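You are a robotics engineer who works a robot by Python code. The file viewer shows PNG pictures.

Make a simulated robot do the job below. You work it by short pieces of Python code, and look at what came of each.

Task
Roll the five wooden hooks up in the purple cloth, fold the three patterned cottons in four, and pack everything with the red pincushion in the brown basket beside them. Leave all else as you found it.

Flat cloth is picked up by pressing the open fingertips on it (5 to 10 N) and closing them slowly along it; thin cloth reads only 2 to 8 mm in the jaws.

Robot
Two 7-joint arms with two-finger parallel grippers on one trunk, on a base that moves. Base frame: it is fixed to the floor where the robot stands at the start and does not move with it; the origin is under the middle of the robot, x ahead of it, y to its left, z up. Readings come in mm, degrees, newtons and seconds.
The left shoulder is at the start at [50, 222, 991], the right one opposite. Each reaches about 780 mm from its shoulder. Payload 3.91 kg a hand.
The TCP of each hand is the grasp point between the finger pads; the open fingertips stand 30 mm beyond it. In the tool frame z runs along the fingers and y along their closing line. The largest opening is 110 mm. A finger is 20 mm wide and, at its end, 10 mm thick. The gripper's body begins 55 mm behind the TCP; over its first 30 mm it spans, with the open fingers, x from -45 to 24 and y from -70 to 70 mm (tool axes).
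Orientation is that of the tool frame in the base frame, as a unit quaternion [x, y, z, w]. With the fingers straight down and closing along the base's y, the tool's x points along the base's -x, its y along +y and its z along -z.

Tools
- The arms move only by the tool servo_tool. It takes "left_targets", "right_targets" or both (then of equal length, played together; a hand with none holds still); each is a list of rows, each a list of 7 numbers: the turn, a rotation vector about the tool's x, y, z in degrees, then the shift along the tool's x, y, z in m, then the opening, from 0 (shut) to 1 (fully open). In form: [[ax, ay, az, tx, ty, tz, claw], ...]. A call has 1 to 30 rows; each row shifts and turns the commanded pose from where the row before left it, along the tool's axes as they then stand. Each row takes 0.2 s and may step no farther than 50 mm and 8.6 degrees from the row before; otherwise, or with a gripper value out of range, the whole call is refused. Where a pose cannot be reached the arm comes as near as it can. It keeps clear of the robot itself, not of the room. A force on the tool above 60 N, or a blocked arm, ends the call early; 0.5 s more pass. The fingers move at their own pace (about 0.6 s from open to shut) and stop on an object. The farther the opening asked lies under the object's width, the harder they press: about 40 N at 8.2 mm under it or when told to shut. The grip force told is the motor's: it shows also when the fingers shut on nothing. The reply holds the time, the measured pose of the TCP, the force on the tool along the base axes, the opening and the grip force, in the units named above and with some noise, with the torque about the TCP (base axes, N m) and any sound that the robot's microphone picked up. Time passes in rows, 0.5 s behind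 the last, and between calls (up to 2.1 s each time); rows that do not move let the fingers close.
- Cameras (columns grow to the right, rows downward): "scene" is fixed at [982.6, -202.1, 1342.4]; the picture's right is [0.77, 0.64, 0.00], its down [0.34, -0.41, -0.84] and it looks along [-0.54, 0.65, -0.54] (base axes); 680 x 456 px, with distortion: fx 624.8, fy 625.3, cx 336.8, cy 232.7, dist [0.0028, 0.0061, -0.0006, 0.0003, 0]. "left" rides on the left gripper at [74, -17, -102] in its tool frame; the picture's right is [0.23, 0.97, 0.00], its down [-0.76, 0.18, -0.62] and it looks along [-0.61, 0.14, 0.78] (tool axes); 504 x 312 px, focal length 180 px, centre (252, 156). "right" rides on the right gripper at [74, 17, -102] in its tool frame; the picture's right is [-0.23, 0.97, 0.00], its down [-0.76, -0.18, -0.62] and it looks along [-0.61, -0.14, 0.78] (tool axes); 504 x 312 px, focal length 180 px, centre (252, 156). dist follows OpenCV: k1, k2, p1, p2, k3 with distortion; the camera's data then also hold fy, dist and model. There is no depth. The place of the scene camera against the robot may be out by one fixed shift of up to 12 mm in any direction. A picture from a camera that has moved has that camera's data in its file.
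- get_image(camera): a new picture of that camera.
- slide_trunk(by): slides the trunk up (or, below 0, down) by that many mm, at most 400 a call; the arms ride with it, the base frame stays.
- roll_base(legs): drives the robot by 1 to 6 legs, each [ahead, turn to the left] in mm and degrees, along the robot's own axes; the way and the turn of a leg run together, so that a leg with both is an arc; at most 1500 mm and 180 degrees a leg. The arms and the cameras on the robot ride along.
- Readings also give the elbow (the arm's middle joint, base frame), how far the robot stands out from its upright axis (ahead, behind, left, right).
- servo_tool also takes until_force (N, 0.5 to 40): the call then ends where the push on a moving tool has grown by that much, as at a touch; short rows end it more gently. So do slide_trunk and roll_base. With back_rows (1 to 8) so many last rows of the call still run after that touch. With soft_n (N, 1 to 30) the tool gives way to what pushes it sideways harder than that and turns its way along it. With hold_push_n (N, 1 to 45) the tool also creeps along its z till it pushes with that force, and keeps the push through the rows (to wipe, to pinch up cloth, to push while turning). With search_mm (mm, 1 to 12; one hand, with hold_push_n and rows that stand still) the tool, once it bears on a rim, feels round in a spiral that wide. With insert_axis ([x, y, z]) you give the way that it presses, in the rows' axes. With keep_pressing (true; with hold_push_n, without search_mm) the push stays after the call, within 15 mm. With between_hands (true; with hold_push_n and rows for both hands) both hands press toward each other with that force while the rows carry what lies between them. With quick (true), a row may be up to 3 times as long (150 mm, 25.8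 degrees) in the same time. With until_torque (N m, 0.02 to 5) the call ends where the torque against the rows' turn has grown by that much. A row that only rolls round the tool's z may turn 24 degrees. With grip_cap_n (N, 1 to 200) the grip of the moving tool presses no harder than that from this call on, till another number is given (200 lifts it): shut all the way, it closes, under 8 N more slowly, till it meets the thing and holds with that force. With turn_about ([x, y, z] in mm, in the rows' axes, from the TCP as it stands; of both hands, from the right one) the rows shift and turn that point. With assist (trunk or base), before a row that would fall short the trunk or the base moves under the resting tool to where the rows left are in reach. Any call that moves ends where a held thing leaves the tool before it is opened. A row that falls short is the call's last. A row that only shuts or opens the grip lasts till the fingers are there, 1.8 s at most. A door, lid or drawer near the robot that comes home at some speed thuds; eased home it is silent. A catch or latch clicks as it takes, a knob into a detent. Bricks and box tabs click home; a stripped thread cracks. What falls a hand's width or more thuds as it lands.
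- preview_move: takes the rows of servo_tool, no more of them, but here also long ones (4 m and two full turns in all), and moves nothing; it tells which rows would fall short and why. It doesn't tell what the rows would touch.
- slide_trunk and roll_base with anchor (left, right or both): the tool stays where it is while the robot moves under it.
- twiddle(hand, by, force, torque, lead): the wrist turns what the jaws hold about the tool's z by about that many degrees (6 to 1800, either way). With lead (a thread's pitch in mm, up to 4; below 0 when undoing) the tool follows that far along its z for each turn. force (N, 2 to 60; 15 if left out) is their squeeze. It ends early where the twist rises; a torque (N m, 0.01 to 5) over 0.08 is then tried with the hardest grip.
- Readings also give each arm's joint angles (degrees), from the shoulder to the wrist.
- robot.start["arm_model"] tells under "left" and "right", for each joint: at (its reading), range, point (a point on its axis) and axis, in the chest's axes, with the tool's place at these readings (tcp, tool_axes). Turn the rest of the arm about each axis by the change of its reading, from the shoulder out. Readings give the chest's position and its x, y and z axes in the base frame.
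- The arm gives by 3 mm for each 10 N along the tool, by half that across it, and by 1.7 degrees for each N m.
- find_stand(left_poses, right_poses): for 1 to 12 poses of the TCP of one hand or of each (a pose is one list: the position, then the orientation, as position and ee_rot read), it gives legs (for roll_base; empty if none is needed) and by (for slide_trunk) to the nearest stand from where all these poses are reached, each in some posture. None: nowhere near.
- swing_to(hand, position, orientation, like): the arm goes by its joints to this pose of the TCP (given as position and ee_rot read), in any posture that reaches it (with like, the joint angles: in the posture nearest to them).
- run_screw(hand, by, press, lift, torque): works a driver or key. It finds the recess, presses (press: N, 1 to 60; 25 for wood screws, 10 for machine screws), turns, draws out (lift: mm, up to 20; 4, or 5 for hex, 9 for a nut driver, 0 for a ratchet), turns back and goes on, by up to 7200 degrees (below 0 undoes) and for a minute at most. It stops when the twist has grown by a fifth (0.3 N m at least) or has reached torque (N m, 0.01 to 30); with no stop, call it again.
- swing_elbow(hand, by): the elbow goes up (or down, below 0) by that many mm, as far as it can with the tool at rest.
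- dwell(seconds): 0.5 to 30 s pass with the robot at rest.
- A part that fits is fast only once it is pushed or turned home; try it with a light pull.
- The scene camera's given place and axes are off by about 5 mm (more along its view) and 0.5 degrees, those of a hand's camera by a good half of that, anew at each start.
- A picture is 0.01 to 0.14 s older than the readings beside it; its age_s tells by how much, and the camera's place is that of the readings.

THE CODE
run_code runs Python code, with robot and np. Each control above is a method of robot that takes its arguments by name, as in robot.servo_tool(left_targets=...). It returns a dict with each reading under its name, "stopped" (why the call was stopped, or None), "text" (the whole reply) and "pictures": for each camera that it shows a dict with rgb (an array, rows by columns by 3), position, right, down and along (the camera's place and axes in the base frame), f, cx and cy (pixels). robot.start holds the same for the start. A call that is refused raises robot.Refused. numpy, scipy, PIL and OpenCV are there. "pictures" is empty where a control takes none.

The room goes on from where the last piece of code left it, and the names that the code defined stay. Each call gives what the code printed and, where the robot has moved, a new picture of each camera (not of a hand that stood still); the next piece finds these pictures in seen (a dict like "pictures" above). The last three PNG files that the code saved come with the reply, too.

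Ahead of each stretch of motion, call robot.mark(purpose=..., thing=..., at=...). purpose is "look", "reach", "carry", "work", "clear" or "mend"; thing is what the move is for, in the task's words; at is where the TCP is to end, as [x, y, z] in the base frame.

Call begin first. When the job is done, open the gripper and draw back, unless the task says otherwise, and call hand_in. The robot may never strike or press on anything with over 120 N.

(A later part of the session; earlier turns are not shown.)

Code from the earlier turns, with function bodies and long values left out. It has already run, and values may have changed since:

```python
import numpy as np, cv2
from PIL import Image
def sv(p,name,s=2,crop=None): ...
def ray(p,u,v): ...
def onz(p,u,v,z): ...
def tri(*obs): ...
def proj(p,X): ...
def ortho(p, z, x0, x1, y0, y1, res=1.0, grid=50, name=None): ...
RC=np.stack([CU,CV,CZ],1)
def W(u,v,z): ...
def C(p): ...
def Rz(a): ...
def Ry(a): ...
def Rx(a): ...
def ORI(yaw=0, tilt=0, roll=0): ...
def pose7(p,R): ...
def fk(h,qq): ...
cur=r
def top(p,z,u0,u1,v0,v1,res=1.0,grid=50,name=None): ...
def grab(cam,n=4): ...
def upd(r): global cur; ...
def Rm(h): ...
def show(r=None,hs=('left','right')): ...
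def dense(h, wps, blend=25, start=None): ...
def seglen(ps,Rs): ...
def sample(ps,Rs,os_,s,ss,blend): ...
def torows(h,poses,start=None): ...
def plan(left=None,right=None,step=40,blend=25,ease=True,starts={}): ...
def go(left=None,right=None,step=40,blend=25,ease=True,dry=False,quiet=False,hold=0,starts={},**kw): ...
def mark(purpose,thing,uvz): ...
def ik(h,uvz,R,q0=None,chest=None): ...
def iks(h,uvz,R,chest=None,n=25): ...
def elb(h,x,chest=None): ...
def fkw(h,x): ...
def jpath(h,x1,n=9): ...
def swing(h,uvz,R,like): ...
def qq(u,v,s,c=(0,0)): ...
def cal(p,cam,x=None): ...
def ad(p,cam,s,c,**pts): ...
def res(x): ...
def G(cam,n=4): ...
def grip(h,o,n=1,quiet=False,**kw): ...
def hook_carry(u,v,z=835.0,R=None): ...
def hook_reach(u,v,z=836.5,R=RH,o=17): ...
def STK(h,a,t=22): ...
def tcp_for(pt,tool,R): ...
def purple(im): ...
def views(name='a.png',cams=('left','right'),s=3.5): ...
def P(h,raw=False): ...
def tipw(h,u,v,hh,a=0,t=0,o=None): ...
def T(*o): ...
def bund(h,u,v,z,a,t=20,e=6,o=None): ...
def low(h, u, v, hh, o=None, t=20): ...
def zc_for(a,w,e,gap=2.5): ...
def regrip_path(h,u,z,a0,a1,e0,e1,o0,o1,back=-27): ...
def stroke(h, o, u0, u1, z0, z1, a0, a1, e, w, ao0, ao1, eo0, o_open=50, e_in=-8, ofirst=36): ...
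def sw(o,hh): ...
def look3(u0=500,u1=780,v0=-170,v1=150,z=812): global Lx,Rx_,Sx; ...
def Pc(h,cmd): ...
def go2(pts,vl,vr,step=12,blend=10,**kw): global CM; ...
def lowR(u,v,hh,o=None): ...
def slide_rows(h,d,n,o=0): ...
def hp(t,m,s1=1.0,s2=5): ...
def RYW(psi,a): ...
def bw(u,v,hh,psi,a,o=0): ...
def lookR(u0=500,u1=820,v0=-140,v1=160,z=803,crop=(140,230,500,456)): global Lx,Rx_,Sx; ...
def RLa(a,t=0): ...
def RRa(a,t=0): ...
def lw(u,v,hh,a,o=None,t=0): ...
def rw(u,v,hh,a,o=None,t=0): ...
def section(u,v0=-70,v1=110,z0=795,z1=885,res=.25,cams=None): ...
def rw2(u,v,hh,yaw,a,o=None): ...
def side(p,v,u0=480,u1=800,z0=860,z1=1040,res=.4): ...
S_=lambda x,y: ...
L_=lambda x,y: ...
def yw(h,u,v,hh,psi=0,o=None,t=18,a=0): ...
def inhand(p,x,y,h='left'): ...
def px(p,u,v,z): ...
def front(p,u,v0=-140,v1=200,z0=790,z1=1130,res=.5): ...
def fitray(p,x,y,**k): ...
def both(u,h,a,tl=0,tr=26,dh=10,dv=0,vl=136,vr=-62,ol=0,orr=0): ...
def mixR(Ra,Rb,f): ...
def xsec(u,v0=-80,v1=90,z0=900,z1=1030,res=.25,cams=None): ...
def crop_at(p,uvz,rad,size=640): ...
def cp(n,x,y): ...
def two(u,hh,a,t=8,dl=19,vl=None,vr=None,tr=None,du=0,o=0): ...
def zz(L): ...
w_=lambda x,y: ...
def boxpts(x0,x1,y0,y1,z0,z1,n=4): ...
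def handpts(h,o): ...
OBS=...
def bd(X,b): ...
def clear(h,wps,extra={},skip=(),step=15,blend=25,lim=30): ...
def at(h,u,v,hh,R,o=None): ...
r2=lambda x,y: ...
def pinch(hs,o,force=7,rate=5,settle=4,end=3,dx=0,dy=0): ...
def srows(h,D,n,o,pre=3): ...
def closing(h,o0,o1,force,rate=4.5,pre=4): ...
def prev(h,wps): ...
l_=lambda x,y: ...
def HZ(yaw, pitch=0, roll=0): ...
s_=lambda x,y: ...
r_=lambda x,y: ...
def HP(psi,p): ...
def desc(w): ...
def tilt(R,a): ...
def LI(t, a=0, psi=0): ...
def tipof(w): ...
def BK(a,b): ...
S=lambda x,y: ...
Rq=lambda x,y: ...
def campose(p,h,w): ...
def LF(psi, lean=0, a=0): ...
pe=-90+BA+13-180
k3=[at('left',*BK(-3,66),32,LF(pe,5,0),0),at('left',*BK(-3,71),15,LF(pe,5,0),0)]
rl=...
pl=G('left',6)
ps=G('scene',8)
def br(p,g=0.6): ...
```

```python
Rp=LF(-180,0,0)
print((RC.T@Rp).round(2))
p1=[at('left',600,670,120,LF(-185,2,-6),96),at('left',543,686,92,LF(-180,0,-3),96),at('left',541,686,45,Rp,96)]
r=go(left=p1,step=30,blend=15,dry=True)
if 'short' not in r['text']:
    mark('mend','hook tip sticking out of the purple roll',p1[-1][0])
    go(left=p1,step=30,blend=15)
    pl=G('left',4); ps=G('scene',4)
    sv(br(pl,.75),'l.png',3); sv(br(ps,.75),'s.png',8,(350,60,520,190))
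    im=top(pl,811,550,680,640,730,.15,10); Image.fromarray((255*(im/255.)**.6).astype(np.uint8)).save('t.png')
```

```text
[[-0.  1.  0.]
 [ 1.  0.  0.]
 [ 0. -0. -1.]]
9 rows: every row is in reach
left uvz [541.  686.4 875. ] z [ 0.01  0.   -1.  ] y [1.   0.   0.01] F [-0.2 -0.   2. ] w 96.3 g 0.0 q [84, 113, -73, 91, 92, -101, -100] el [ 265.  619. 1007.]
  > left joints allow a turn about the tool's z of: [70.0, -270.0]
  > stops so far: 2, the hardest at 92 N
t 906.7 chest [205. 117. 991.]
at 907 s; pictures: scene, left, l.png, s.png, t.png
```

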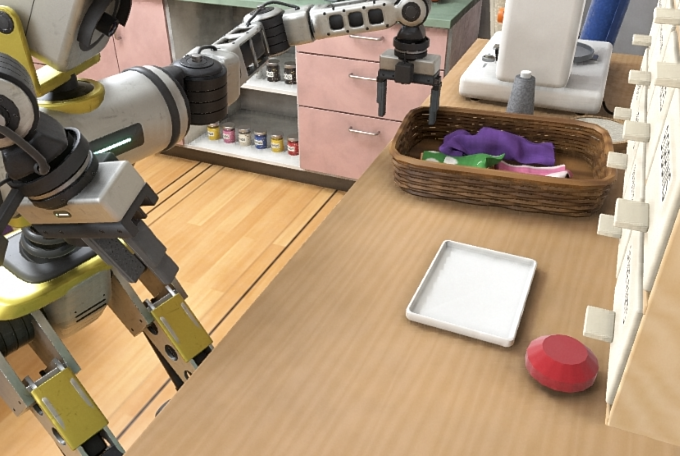

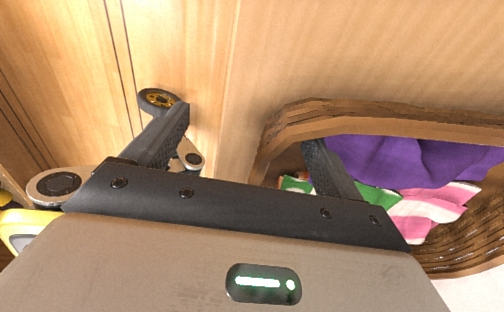

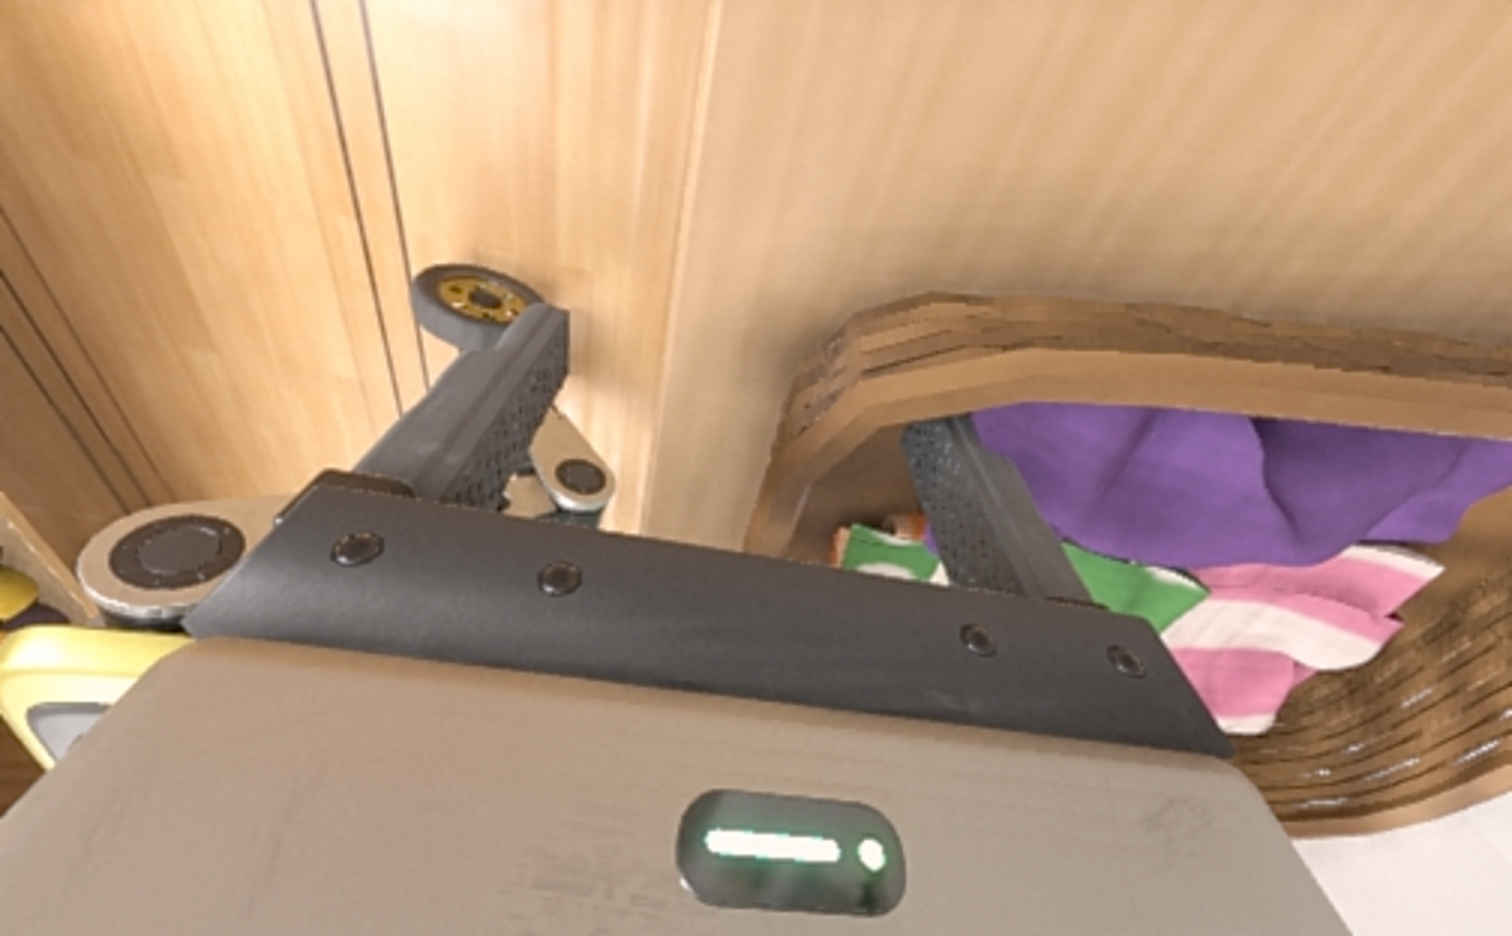

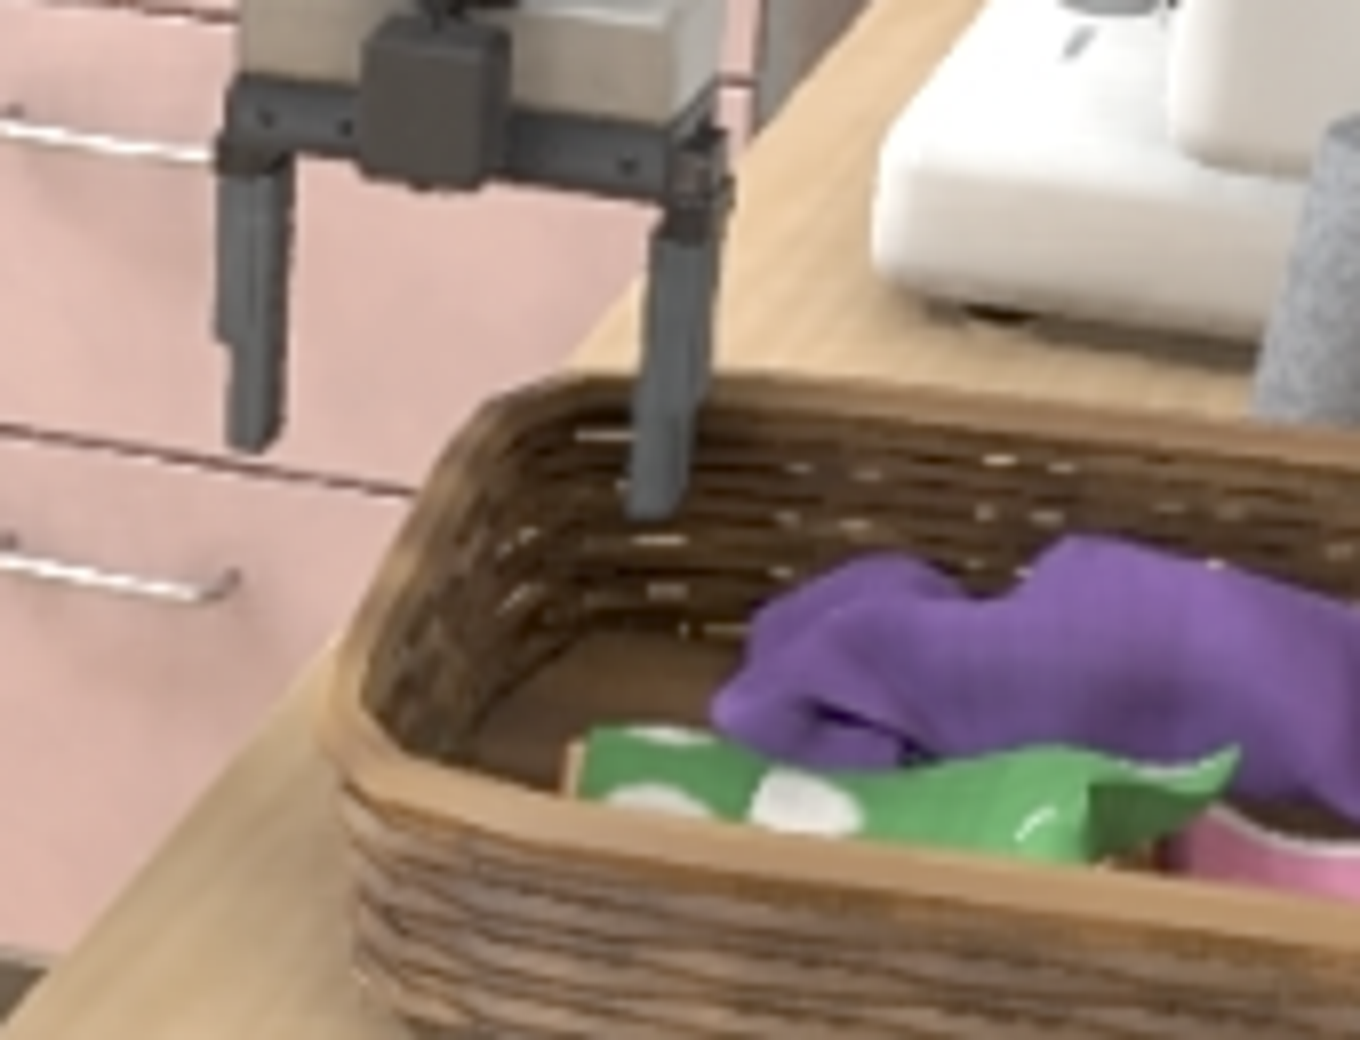

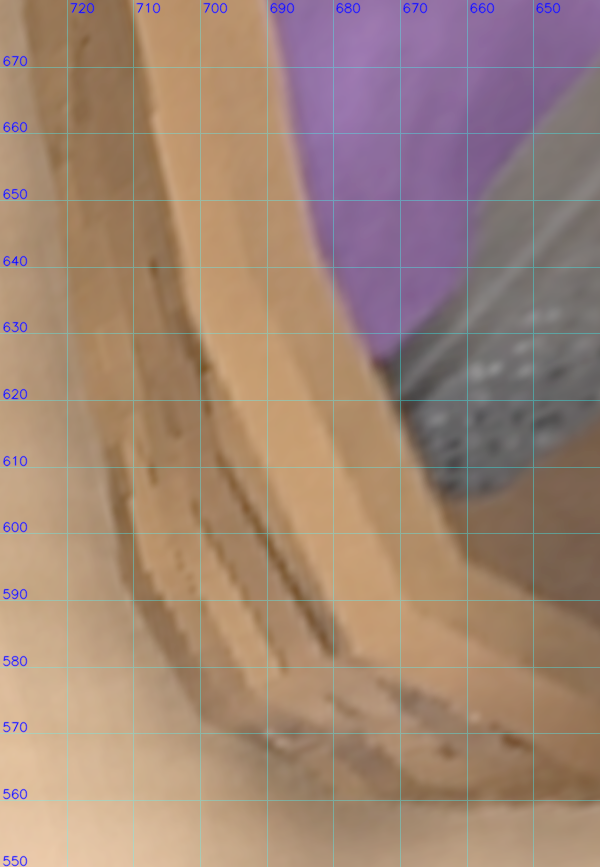

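```python
mark('mend','hook tip sticking out of the purple roll',at('left',571,686,9,Rp)[0])
r=go(left=[at('left',541,686,9.5,Rp,96)],step=8,until_force=6)
ps=G('scene',4); sv(br(ps,.7),'s0.png',14,(405,105,485,165))
if not r['stopped']:
    r=go(left=[at('left',571,686,9.5,Rp,96)],step=4,until_force=6)
    ps=G('scene',4); sv(br(ps,.7),'s1.png',14,(405,105,485,165))
```

```text
left uvz [541.3 686.  841. ] z [ 0. -0. -1.] y [ 1. -0.  0.] F [-0.8 -1.4  1.8] w 96.3 g 0.2 q [83, 114, -79, 92, 93, -94, -100] el [ 261.  619. 1007.]
  > left joints allow a turn about the tool's z of: [70.0, -270.0]
  > stops so far: 2, the hardest at 92 N
t 908.7 chest [205. 117. 991.]
left uvz [570.7 686.3 839.8] z [-0. -0. -1.] y [ 1.  0. -0.] F [-1.   0.4  0.9] w 96.3 g 0.1 q [82, 108, -78, 86, 92, -95, -99] el [ 291.  622. 1005.]
  > left joints allow a turn about the tool's z of: [70.0, -270.0]
  > stops so far: 2, the hardest at 92 N
t 911.0 chest [205. 117. 991.]
at 911 s; pictures: scene, left, s0.png, s1.png
```

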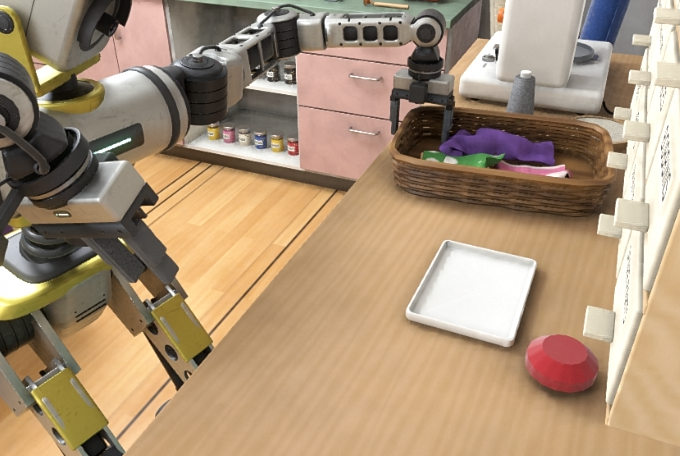

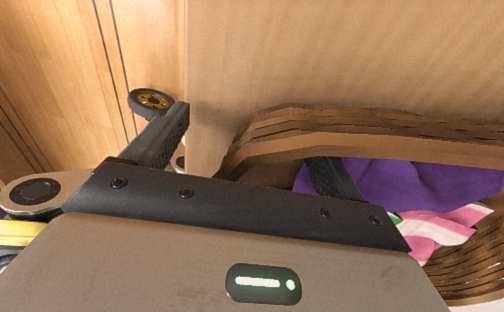

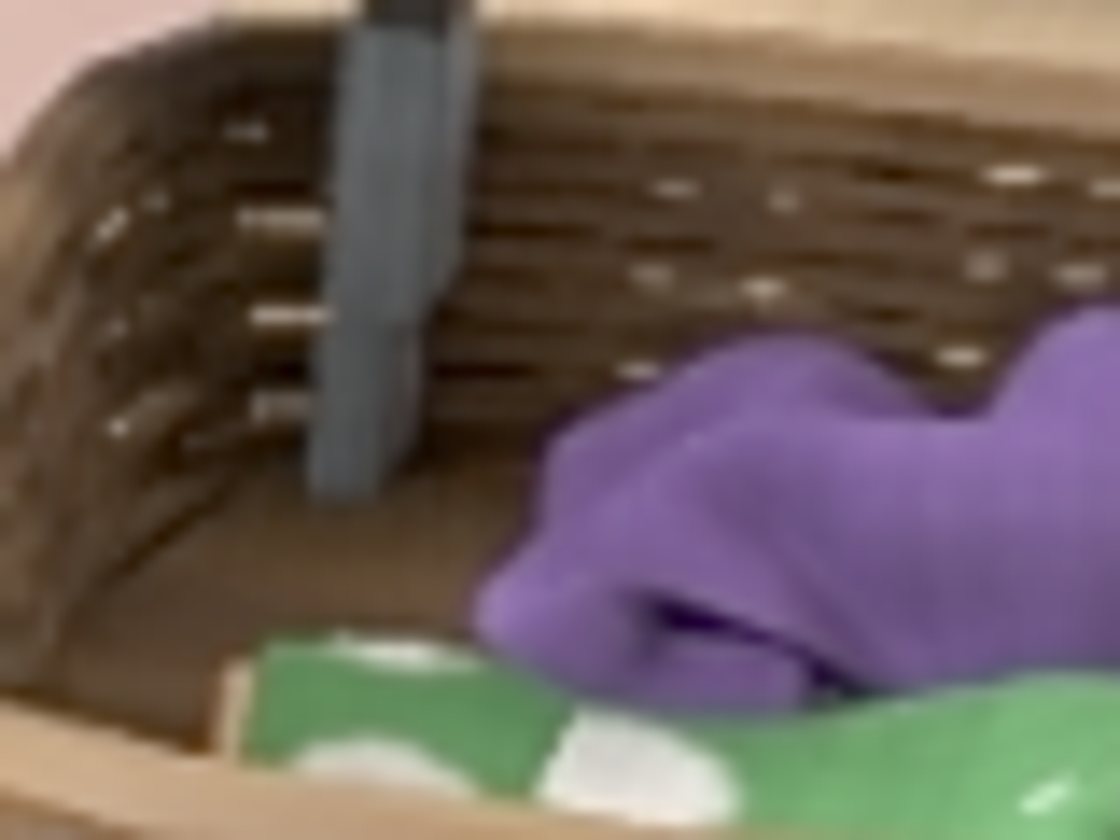

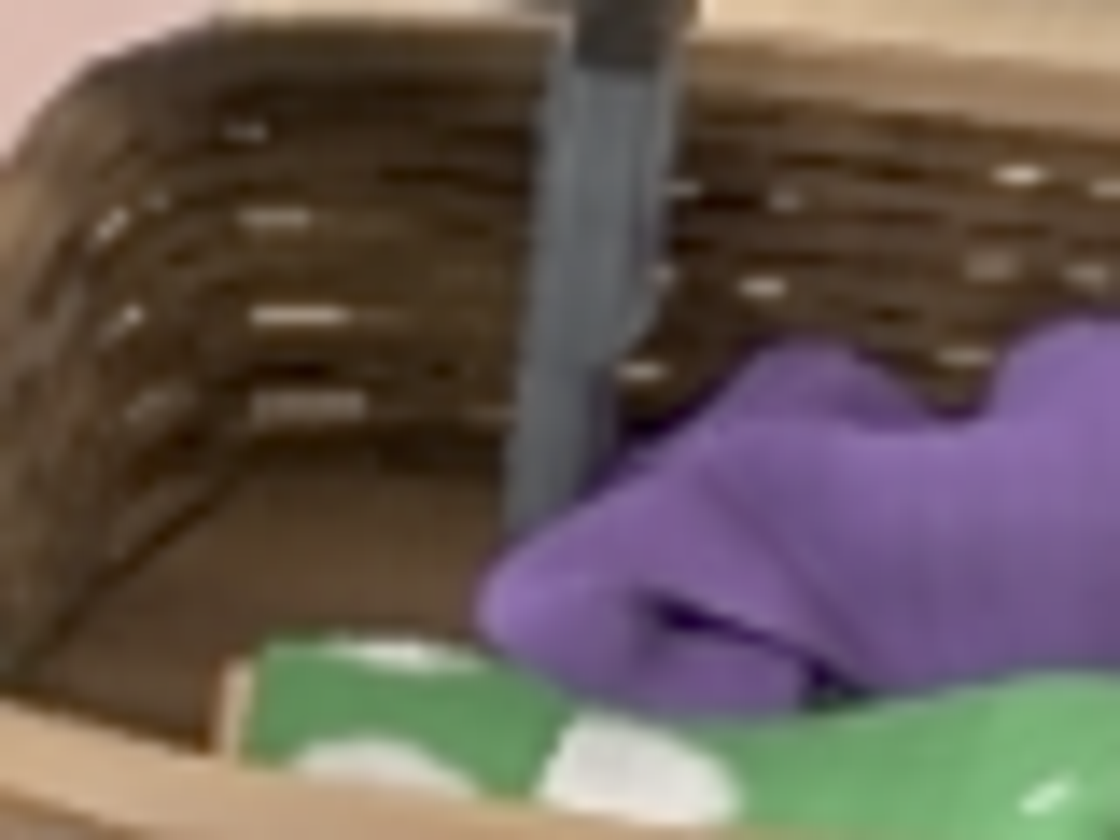

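```python
p2=[at('left',558,686,12,Rp,96),at('left',555,684,55,Rp,96),at('left',565,672,100,LF(-182,0,-4),98),at('left',640,615,128,LF(-190,2,-9),102)]
mark('clear','purple roll in the basket',p2[-1][0])
go(left=p2,step=24,blend=10)
pl=G('left',6); ps=G('scene',6)
sv(br(pl,.75),'l.png',3); sv(br(ps,.75),'s.png',8,(400,105,590,190))
im=top(pl,815,570,900,540,750,.3,20); Image.fromarray((255*(im/255.)**.7).astype(np.uint8)).save('t.png')
```

```text
left uvz [636.7 613.  958.2] z [ 0.15  0.04 -0.99] y [ 0.97 -0.18  0.14] F [-0.4 -1.1  0.6] w 102.2 g 0.1 q [75, 95, -46, 89, 88, -110, -94] el [ 355.  616. 1007.]
  > left joints allow a turn about the tool's z of: [70.0, -260.0]
  > stops so far: 2, the hardest at 92 N
t 913.4 chest [205. 117. 990.]
at 913 s; pictures: scene, left, l.png, s.png, t.png
```

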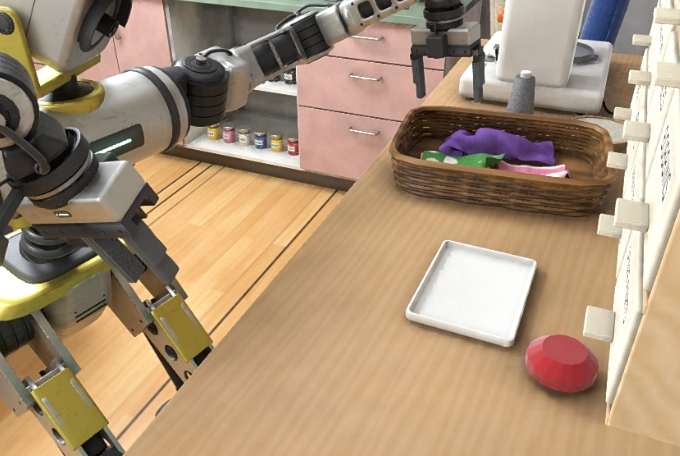

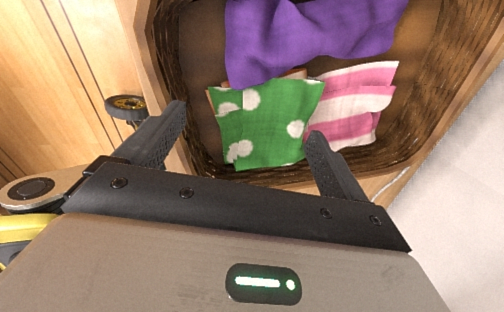

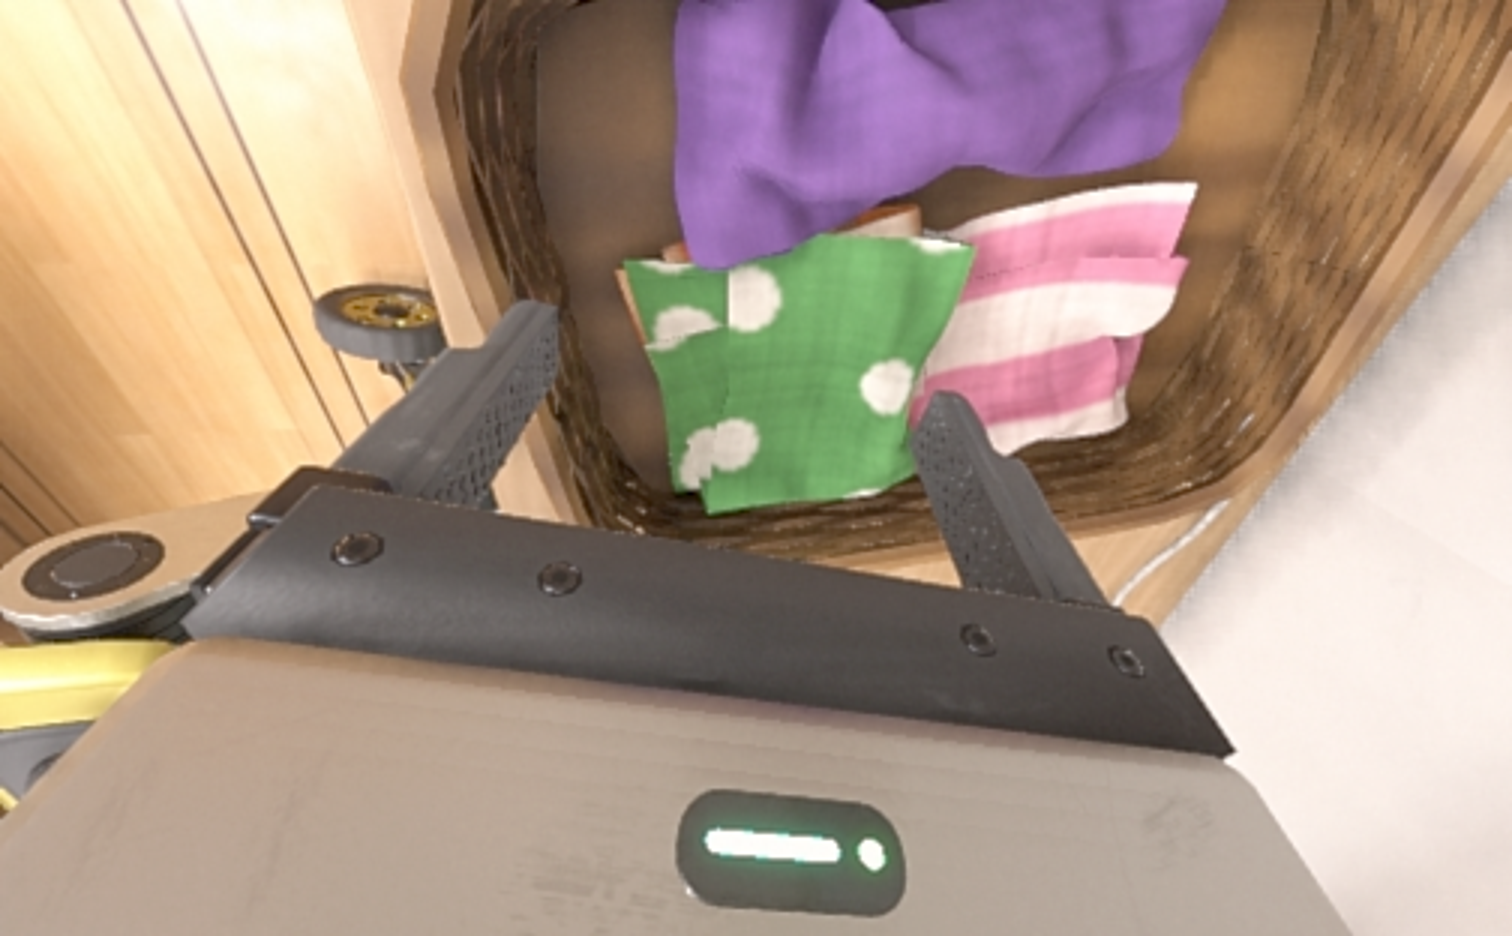

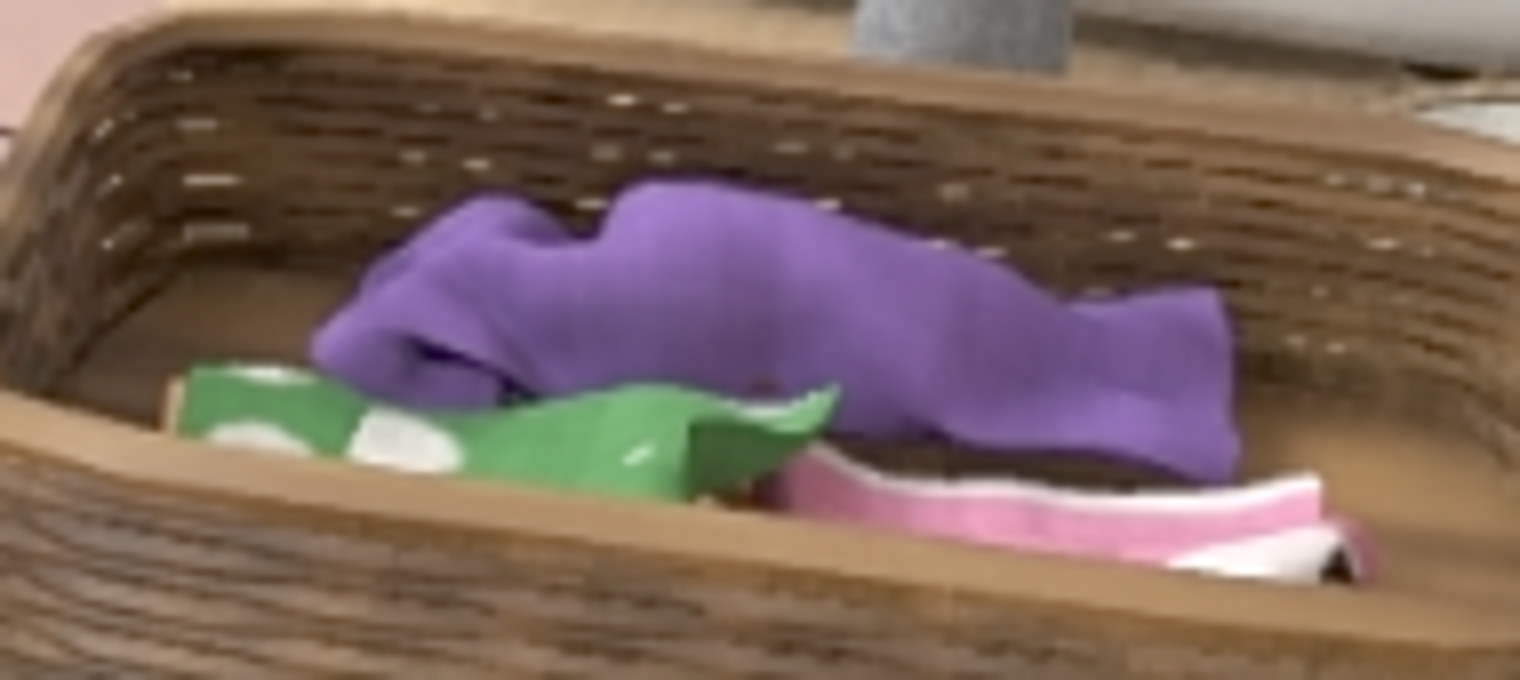

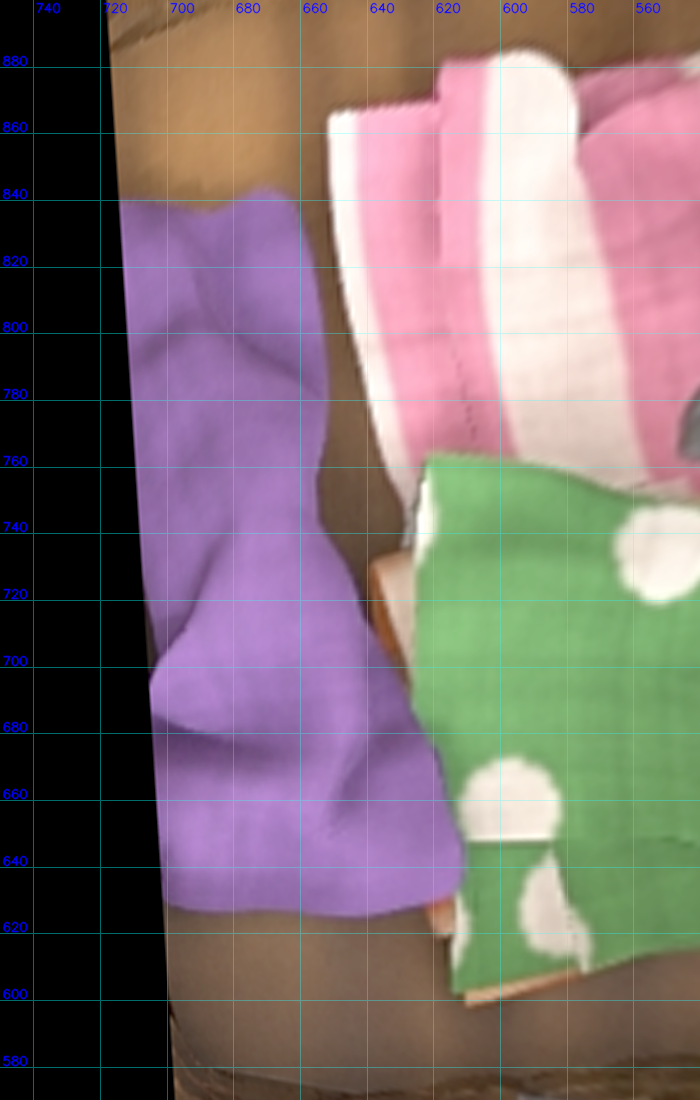

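```python
ps=G('scene',12); pl=G('left',8)
sv(br(ps,.75),'s.png',24,(470,130,525,170)); sv(br(pl,.75),'l.png',9,(260,0,410,100))
print([fitray(ps,495,153,z=z) for z in (808,815,822)])
```

```text
[array([728.1, 679.4, 808. ]), array([730.2, 664. , 815. ]), array([732.3, 648.7, 822. ])]
at 913 s; pictures: s.png, l.png
```

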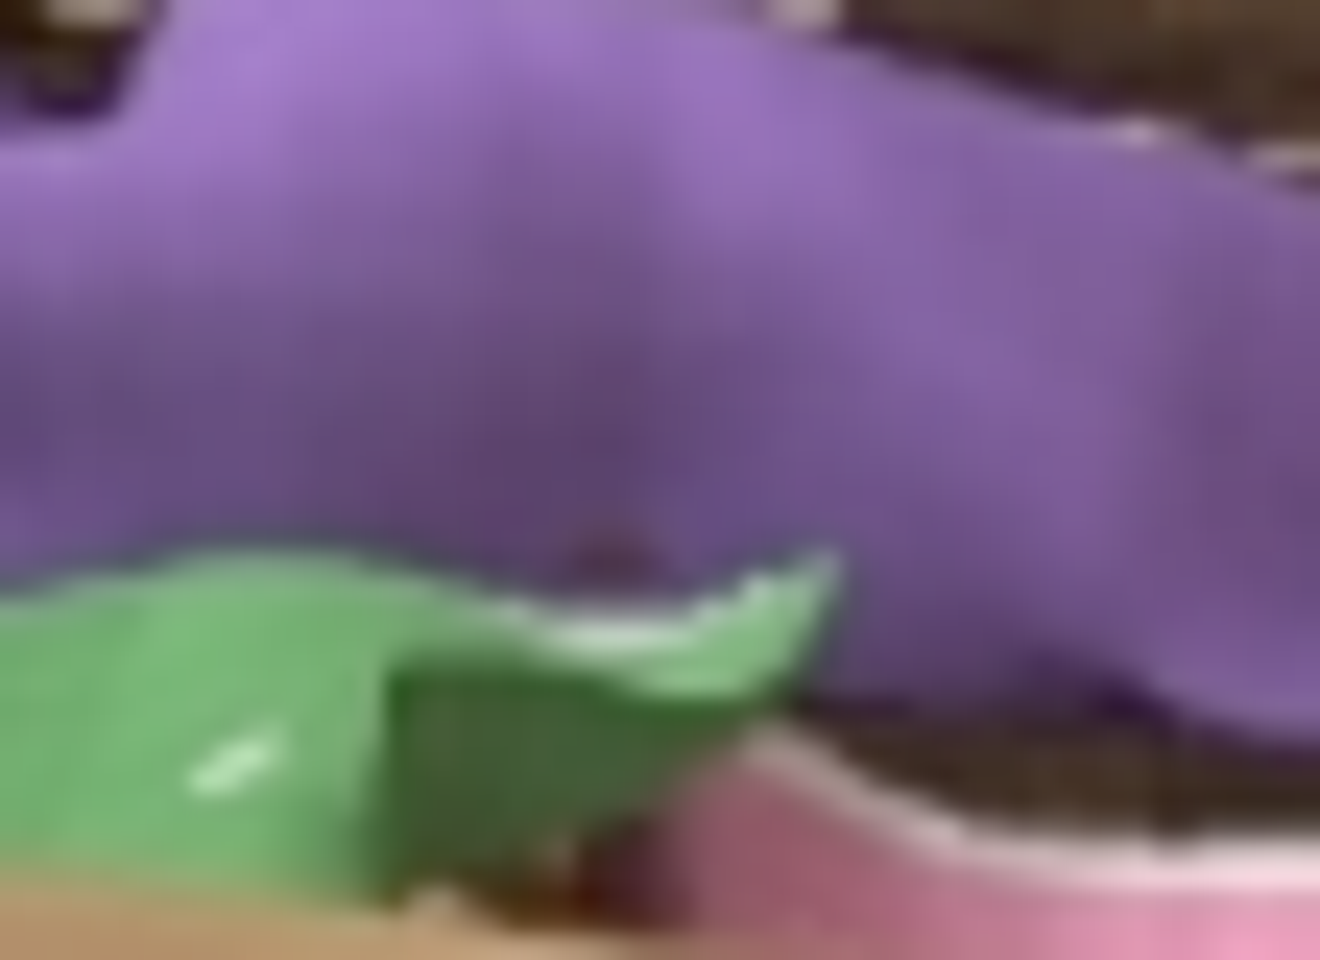

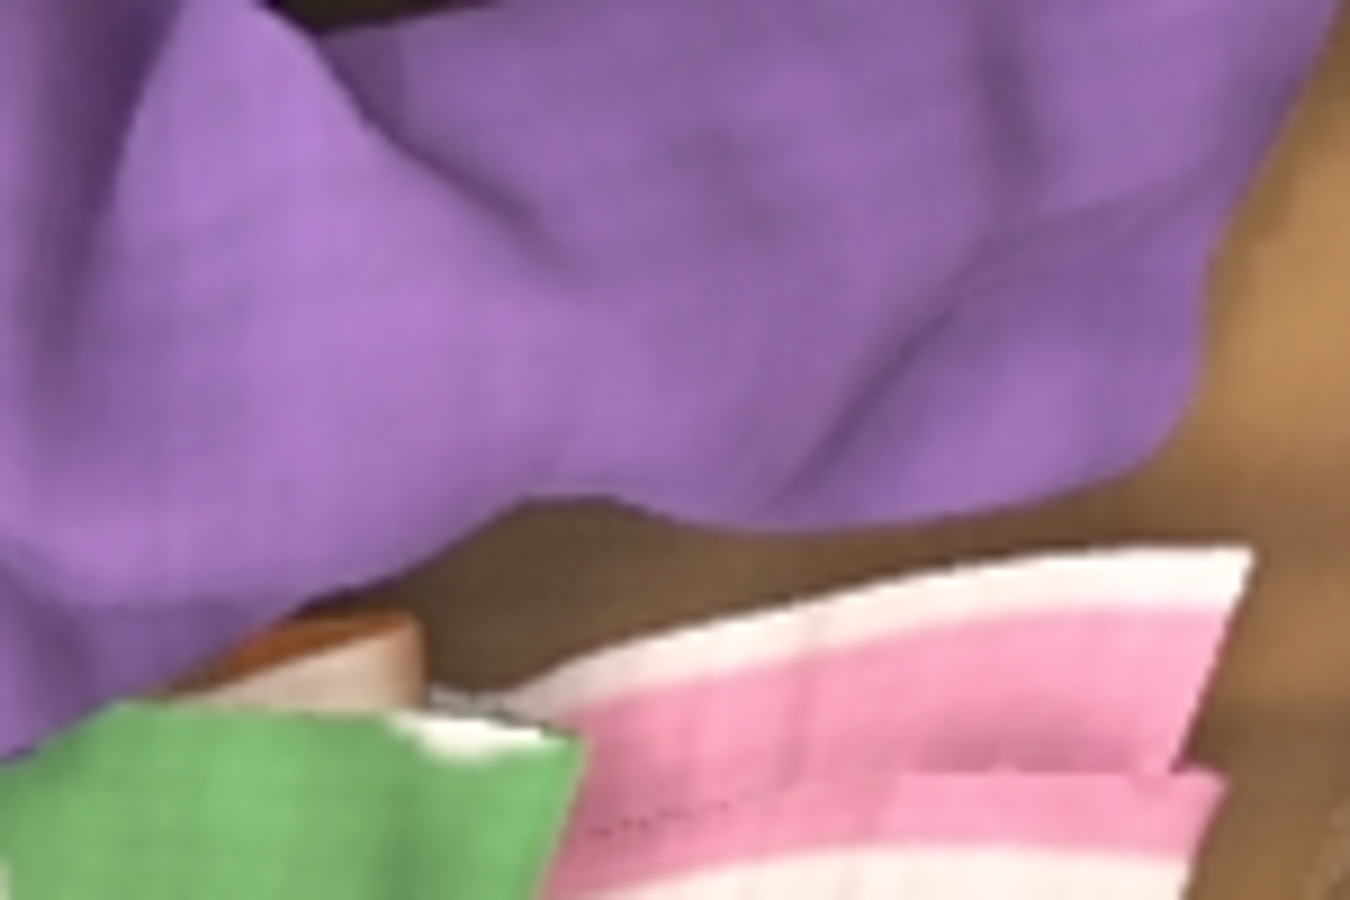

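```python
sv(ps,'s.png',10,(510,315,620,405))
print([ (z,fitray(ps,564,350,z=z)) for z in (835,842,850)])
print([ (z,fitray(ps,525.5,361,z=z),fitray(ps,598,367,z=z)) for z in (818,823,828)])
def LP(lean,psi=0):  # camera on top, fingers pointing along heading psi, hand leaning back by lean
    return RC@Rz(psi)@RC.T@LF(-270,0,-lean)
g1=[at('left',720,450,125,LF(-225,2,-18),108),at('left',810,220,90,LP(34,-4),110),at('left',862,130,62,LP(38,-6),110)]
g2=[at('left',922,122,14,LP(38,-6),110)]
g3=[at('left',905,128,55,LP(38,-6),0),at('left',850,260,100,LP(38,0),0),at('left',826,480,112,LP(38,8),0),at('left',822,580,85,LP(38,10),0),at('left',822,582,28,LP(38,10),0)]
q=cur['left_joint angles']
for w in g1+g2+g3:
    q,e=ik('left',w[0],w[1],q0=q); print(desc(w),q,e)
prev('left',g1+g2+g3)
OBS['cabinet']=(878,1100,-400,258,1075,1600)
clear('left',g1+g2+g3,lim=40,skip=('cushion',))
```

```text
[(835, array([914.5, 120.3, 835. ])), (842, array([914.1, 112. , 842. ])), (850, array([913.6, 102.5, 850. ]))]
[(818, array([876.4, 103.7, 818. ]), array([954.5, 126.8, 818. ])), (823, array([876.5,  98.1, 823. ]), array([953.8, 120.9, 823. ])), (828, array([876.6,  92.5, 828. ]), array([953.2, 115.1, 828. ]))]
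([720.0, 450.0, 125.0], 'x', [0.66, 0.71, 0.24], 'z', [0.31, 0.03, -0.95]) [  78.   75.  -48.  102.   81. -108. -101.] 0.0
([810.0, 220.0, 90.0], 'x', [0.83, -0.06, 0.56], 'z', [0.56, -0.04, -0.83]) [  82.   44.  -64.  100.   58.  -94. -124.] 0.0
([862.0, 130.0, 62.0], 'x', [0.78, -0.08, 0.62], 'z', [0.61, -0.06, -0.79]) [  82.   28.  -69.   83.   49.  -85. -124.] 0.0
([922.0, 122.0, 14.0], 'x', [0.78, -0.08, 0.62], 'z', [0.61, -0.06, -0.79]) [  80.   20.  -71.   63.   47.  -73. -132.] 0.0
([905.0, 128.0, 55.0], 'x', [0.78, -0.08, 0.62], 'z', [0.61, -0.06, -0.79]) [  83.   23.  -70.   69.   49.  -79. -131.] 0.0
([850.0, 260.0, 100.0], 'x', [0.79, 0.0, 0.62], 'z', [0.62, -0.0, -0.79]) [  83.   47.  -65.   95.   55.  -89. -127.] 0.0
([826.0, 480.0, 112.0], 'x', [0.78, 0.11, 0.62], 'z', [0.61, 0.09, -0.79]) [  81.   76.  -61.   95.   66.  -80. -143.] 0.0
([822.0, 580.0, 85.0], 'x', [0.78, 0.14, 0.62], 'z', [0.61, 0.11, -0.79]) [  77.   84.  -63.   85.   72.  -69. -156.] 0.0
([822.0, 582.0, 28.0], 'x', [0.78, 0.14, 0.62], 'z', [0.61, 0.11, -0.79]) [  71.   86.  -67.   87.   72.  -59. -153.] 0.0
left every row is in reach
{('cam', 'cabinet'): (10, 49, 84), ('body', 'basket'): (-2, 83, 84), ('motor', 'basket'): (19, 83, 84), ('fing', 'table'): (19, 44, 84), ('fing', 'basket'): (-35, 83, 84), ('fing', 'tray'): (29, 41, 84)}
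at 913 s; pictures: scene, s.png
```

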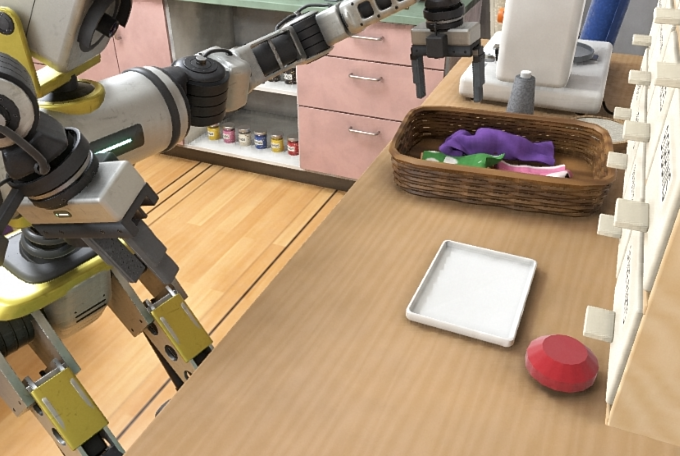

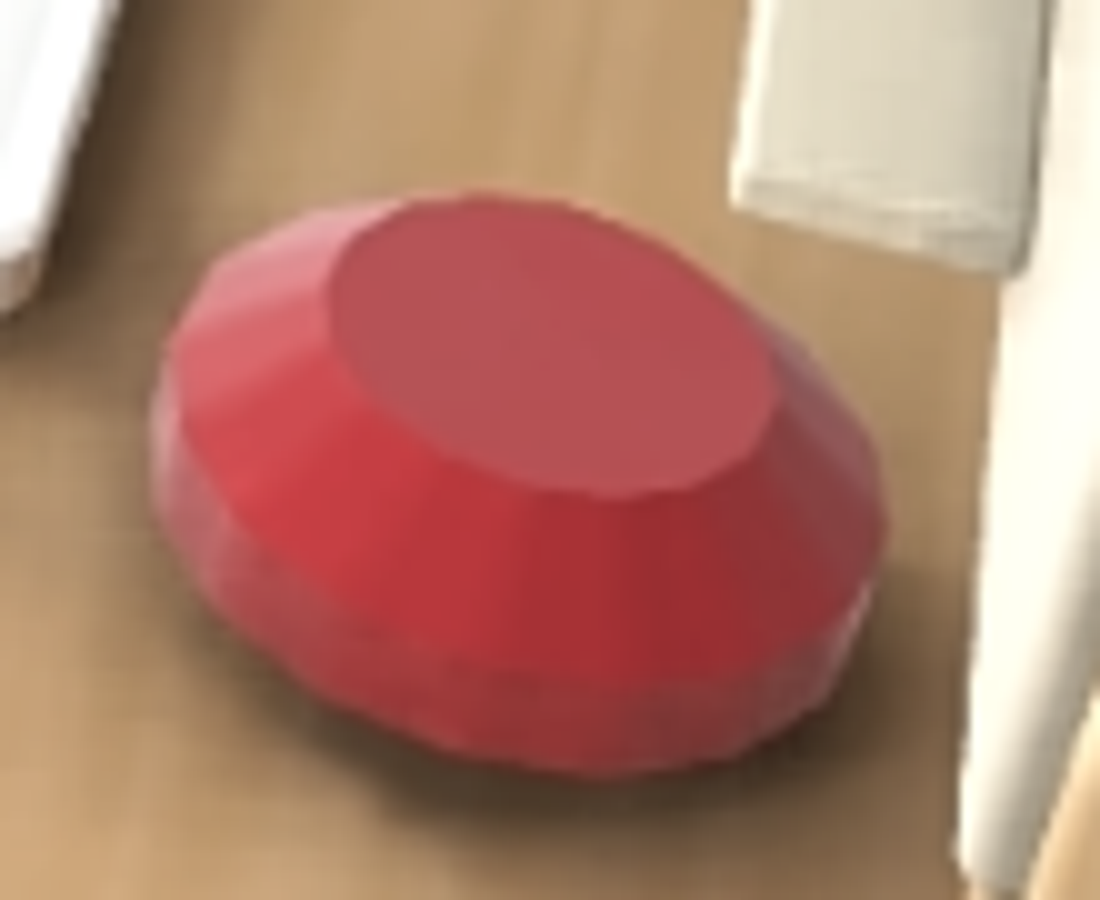

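```python
g1=[at('left',720,450,125,LF(-225,2,-18),108),at('left',805,215,90,LP(34,-4),110),at('left',858,118,62,LP(38,-6),110)]
clear('left',g1,lim=40)
r=go(left=g1,step=38,dry=True)
if 'short' not in r['text']:
    mark('reach','red pincushion',g1[-1][0])
    go(left=g1,step=38)
    pl=G('left',3); ps=G('scene',3)
    sv(pl,'l.png',3); sv(ps,'s.png',4,(400,150,680,420))
    a=top(pl,842,860,970,55,170,.2,10); b=top(ps,842,860,970,55,170,.2,10); Image.fromarray(np.hstack([a,b])).save('t.png')
```

```text
{('cam', 'cabinet'): (39, 40, 41), ('fing', 'basket'): (33, 17, 41), ('fing', 'cushion'): (18, 40, 41)}
17 rows: every row is in reach
left uvz [837.8 119.2 886.9] z [ 0.61 -0.06 -0.79] y [-0.11 -0.99 -0.01] F [-0.6 -1.2  0.9] w 108.1 g 0.1 q [80, 26, -67, 83, 46, -87, -124] el [592. 375. 953.]
  > left joints allow a turn about the tool's z of: [50.0, -320.0]
  > stops so far: 2, the hardest at 92 N
t 917.3 chest [205. 117. 991.]
at 917 s; pictures: scene, left, l.png, s.png, t.png
```

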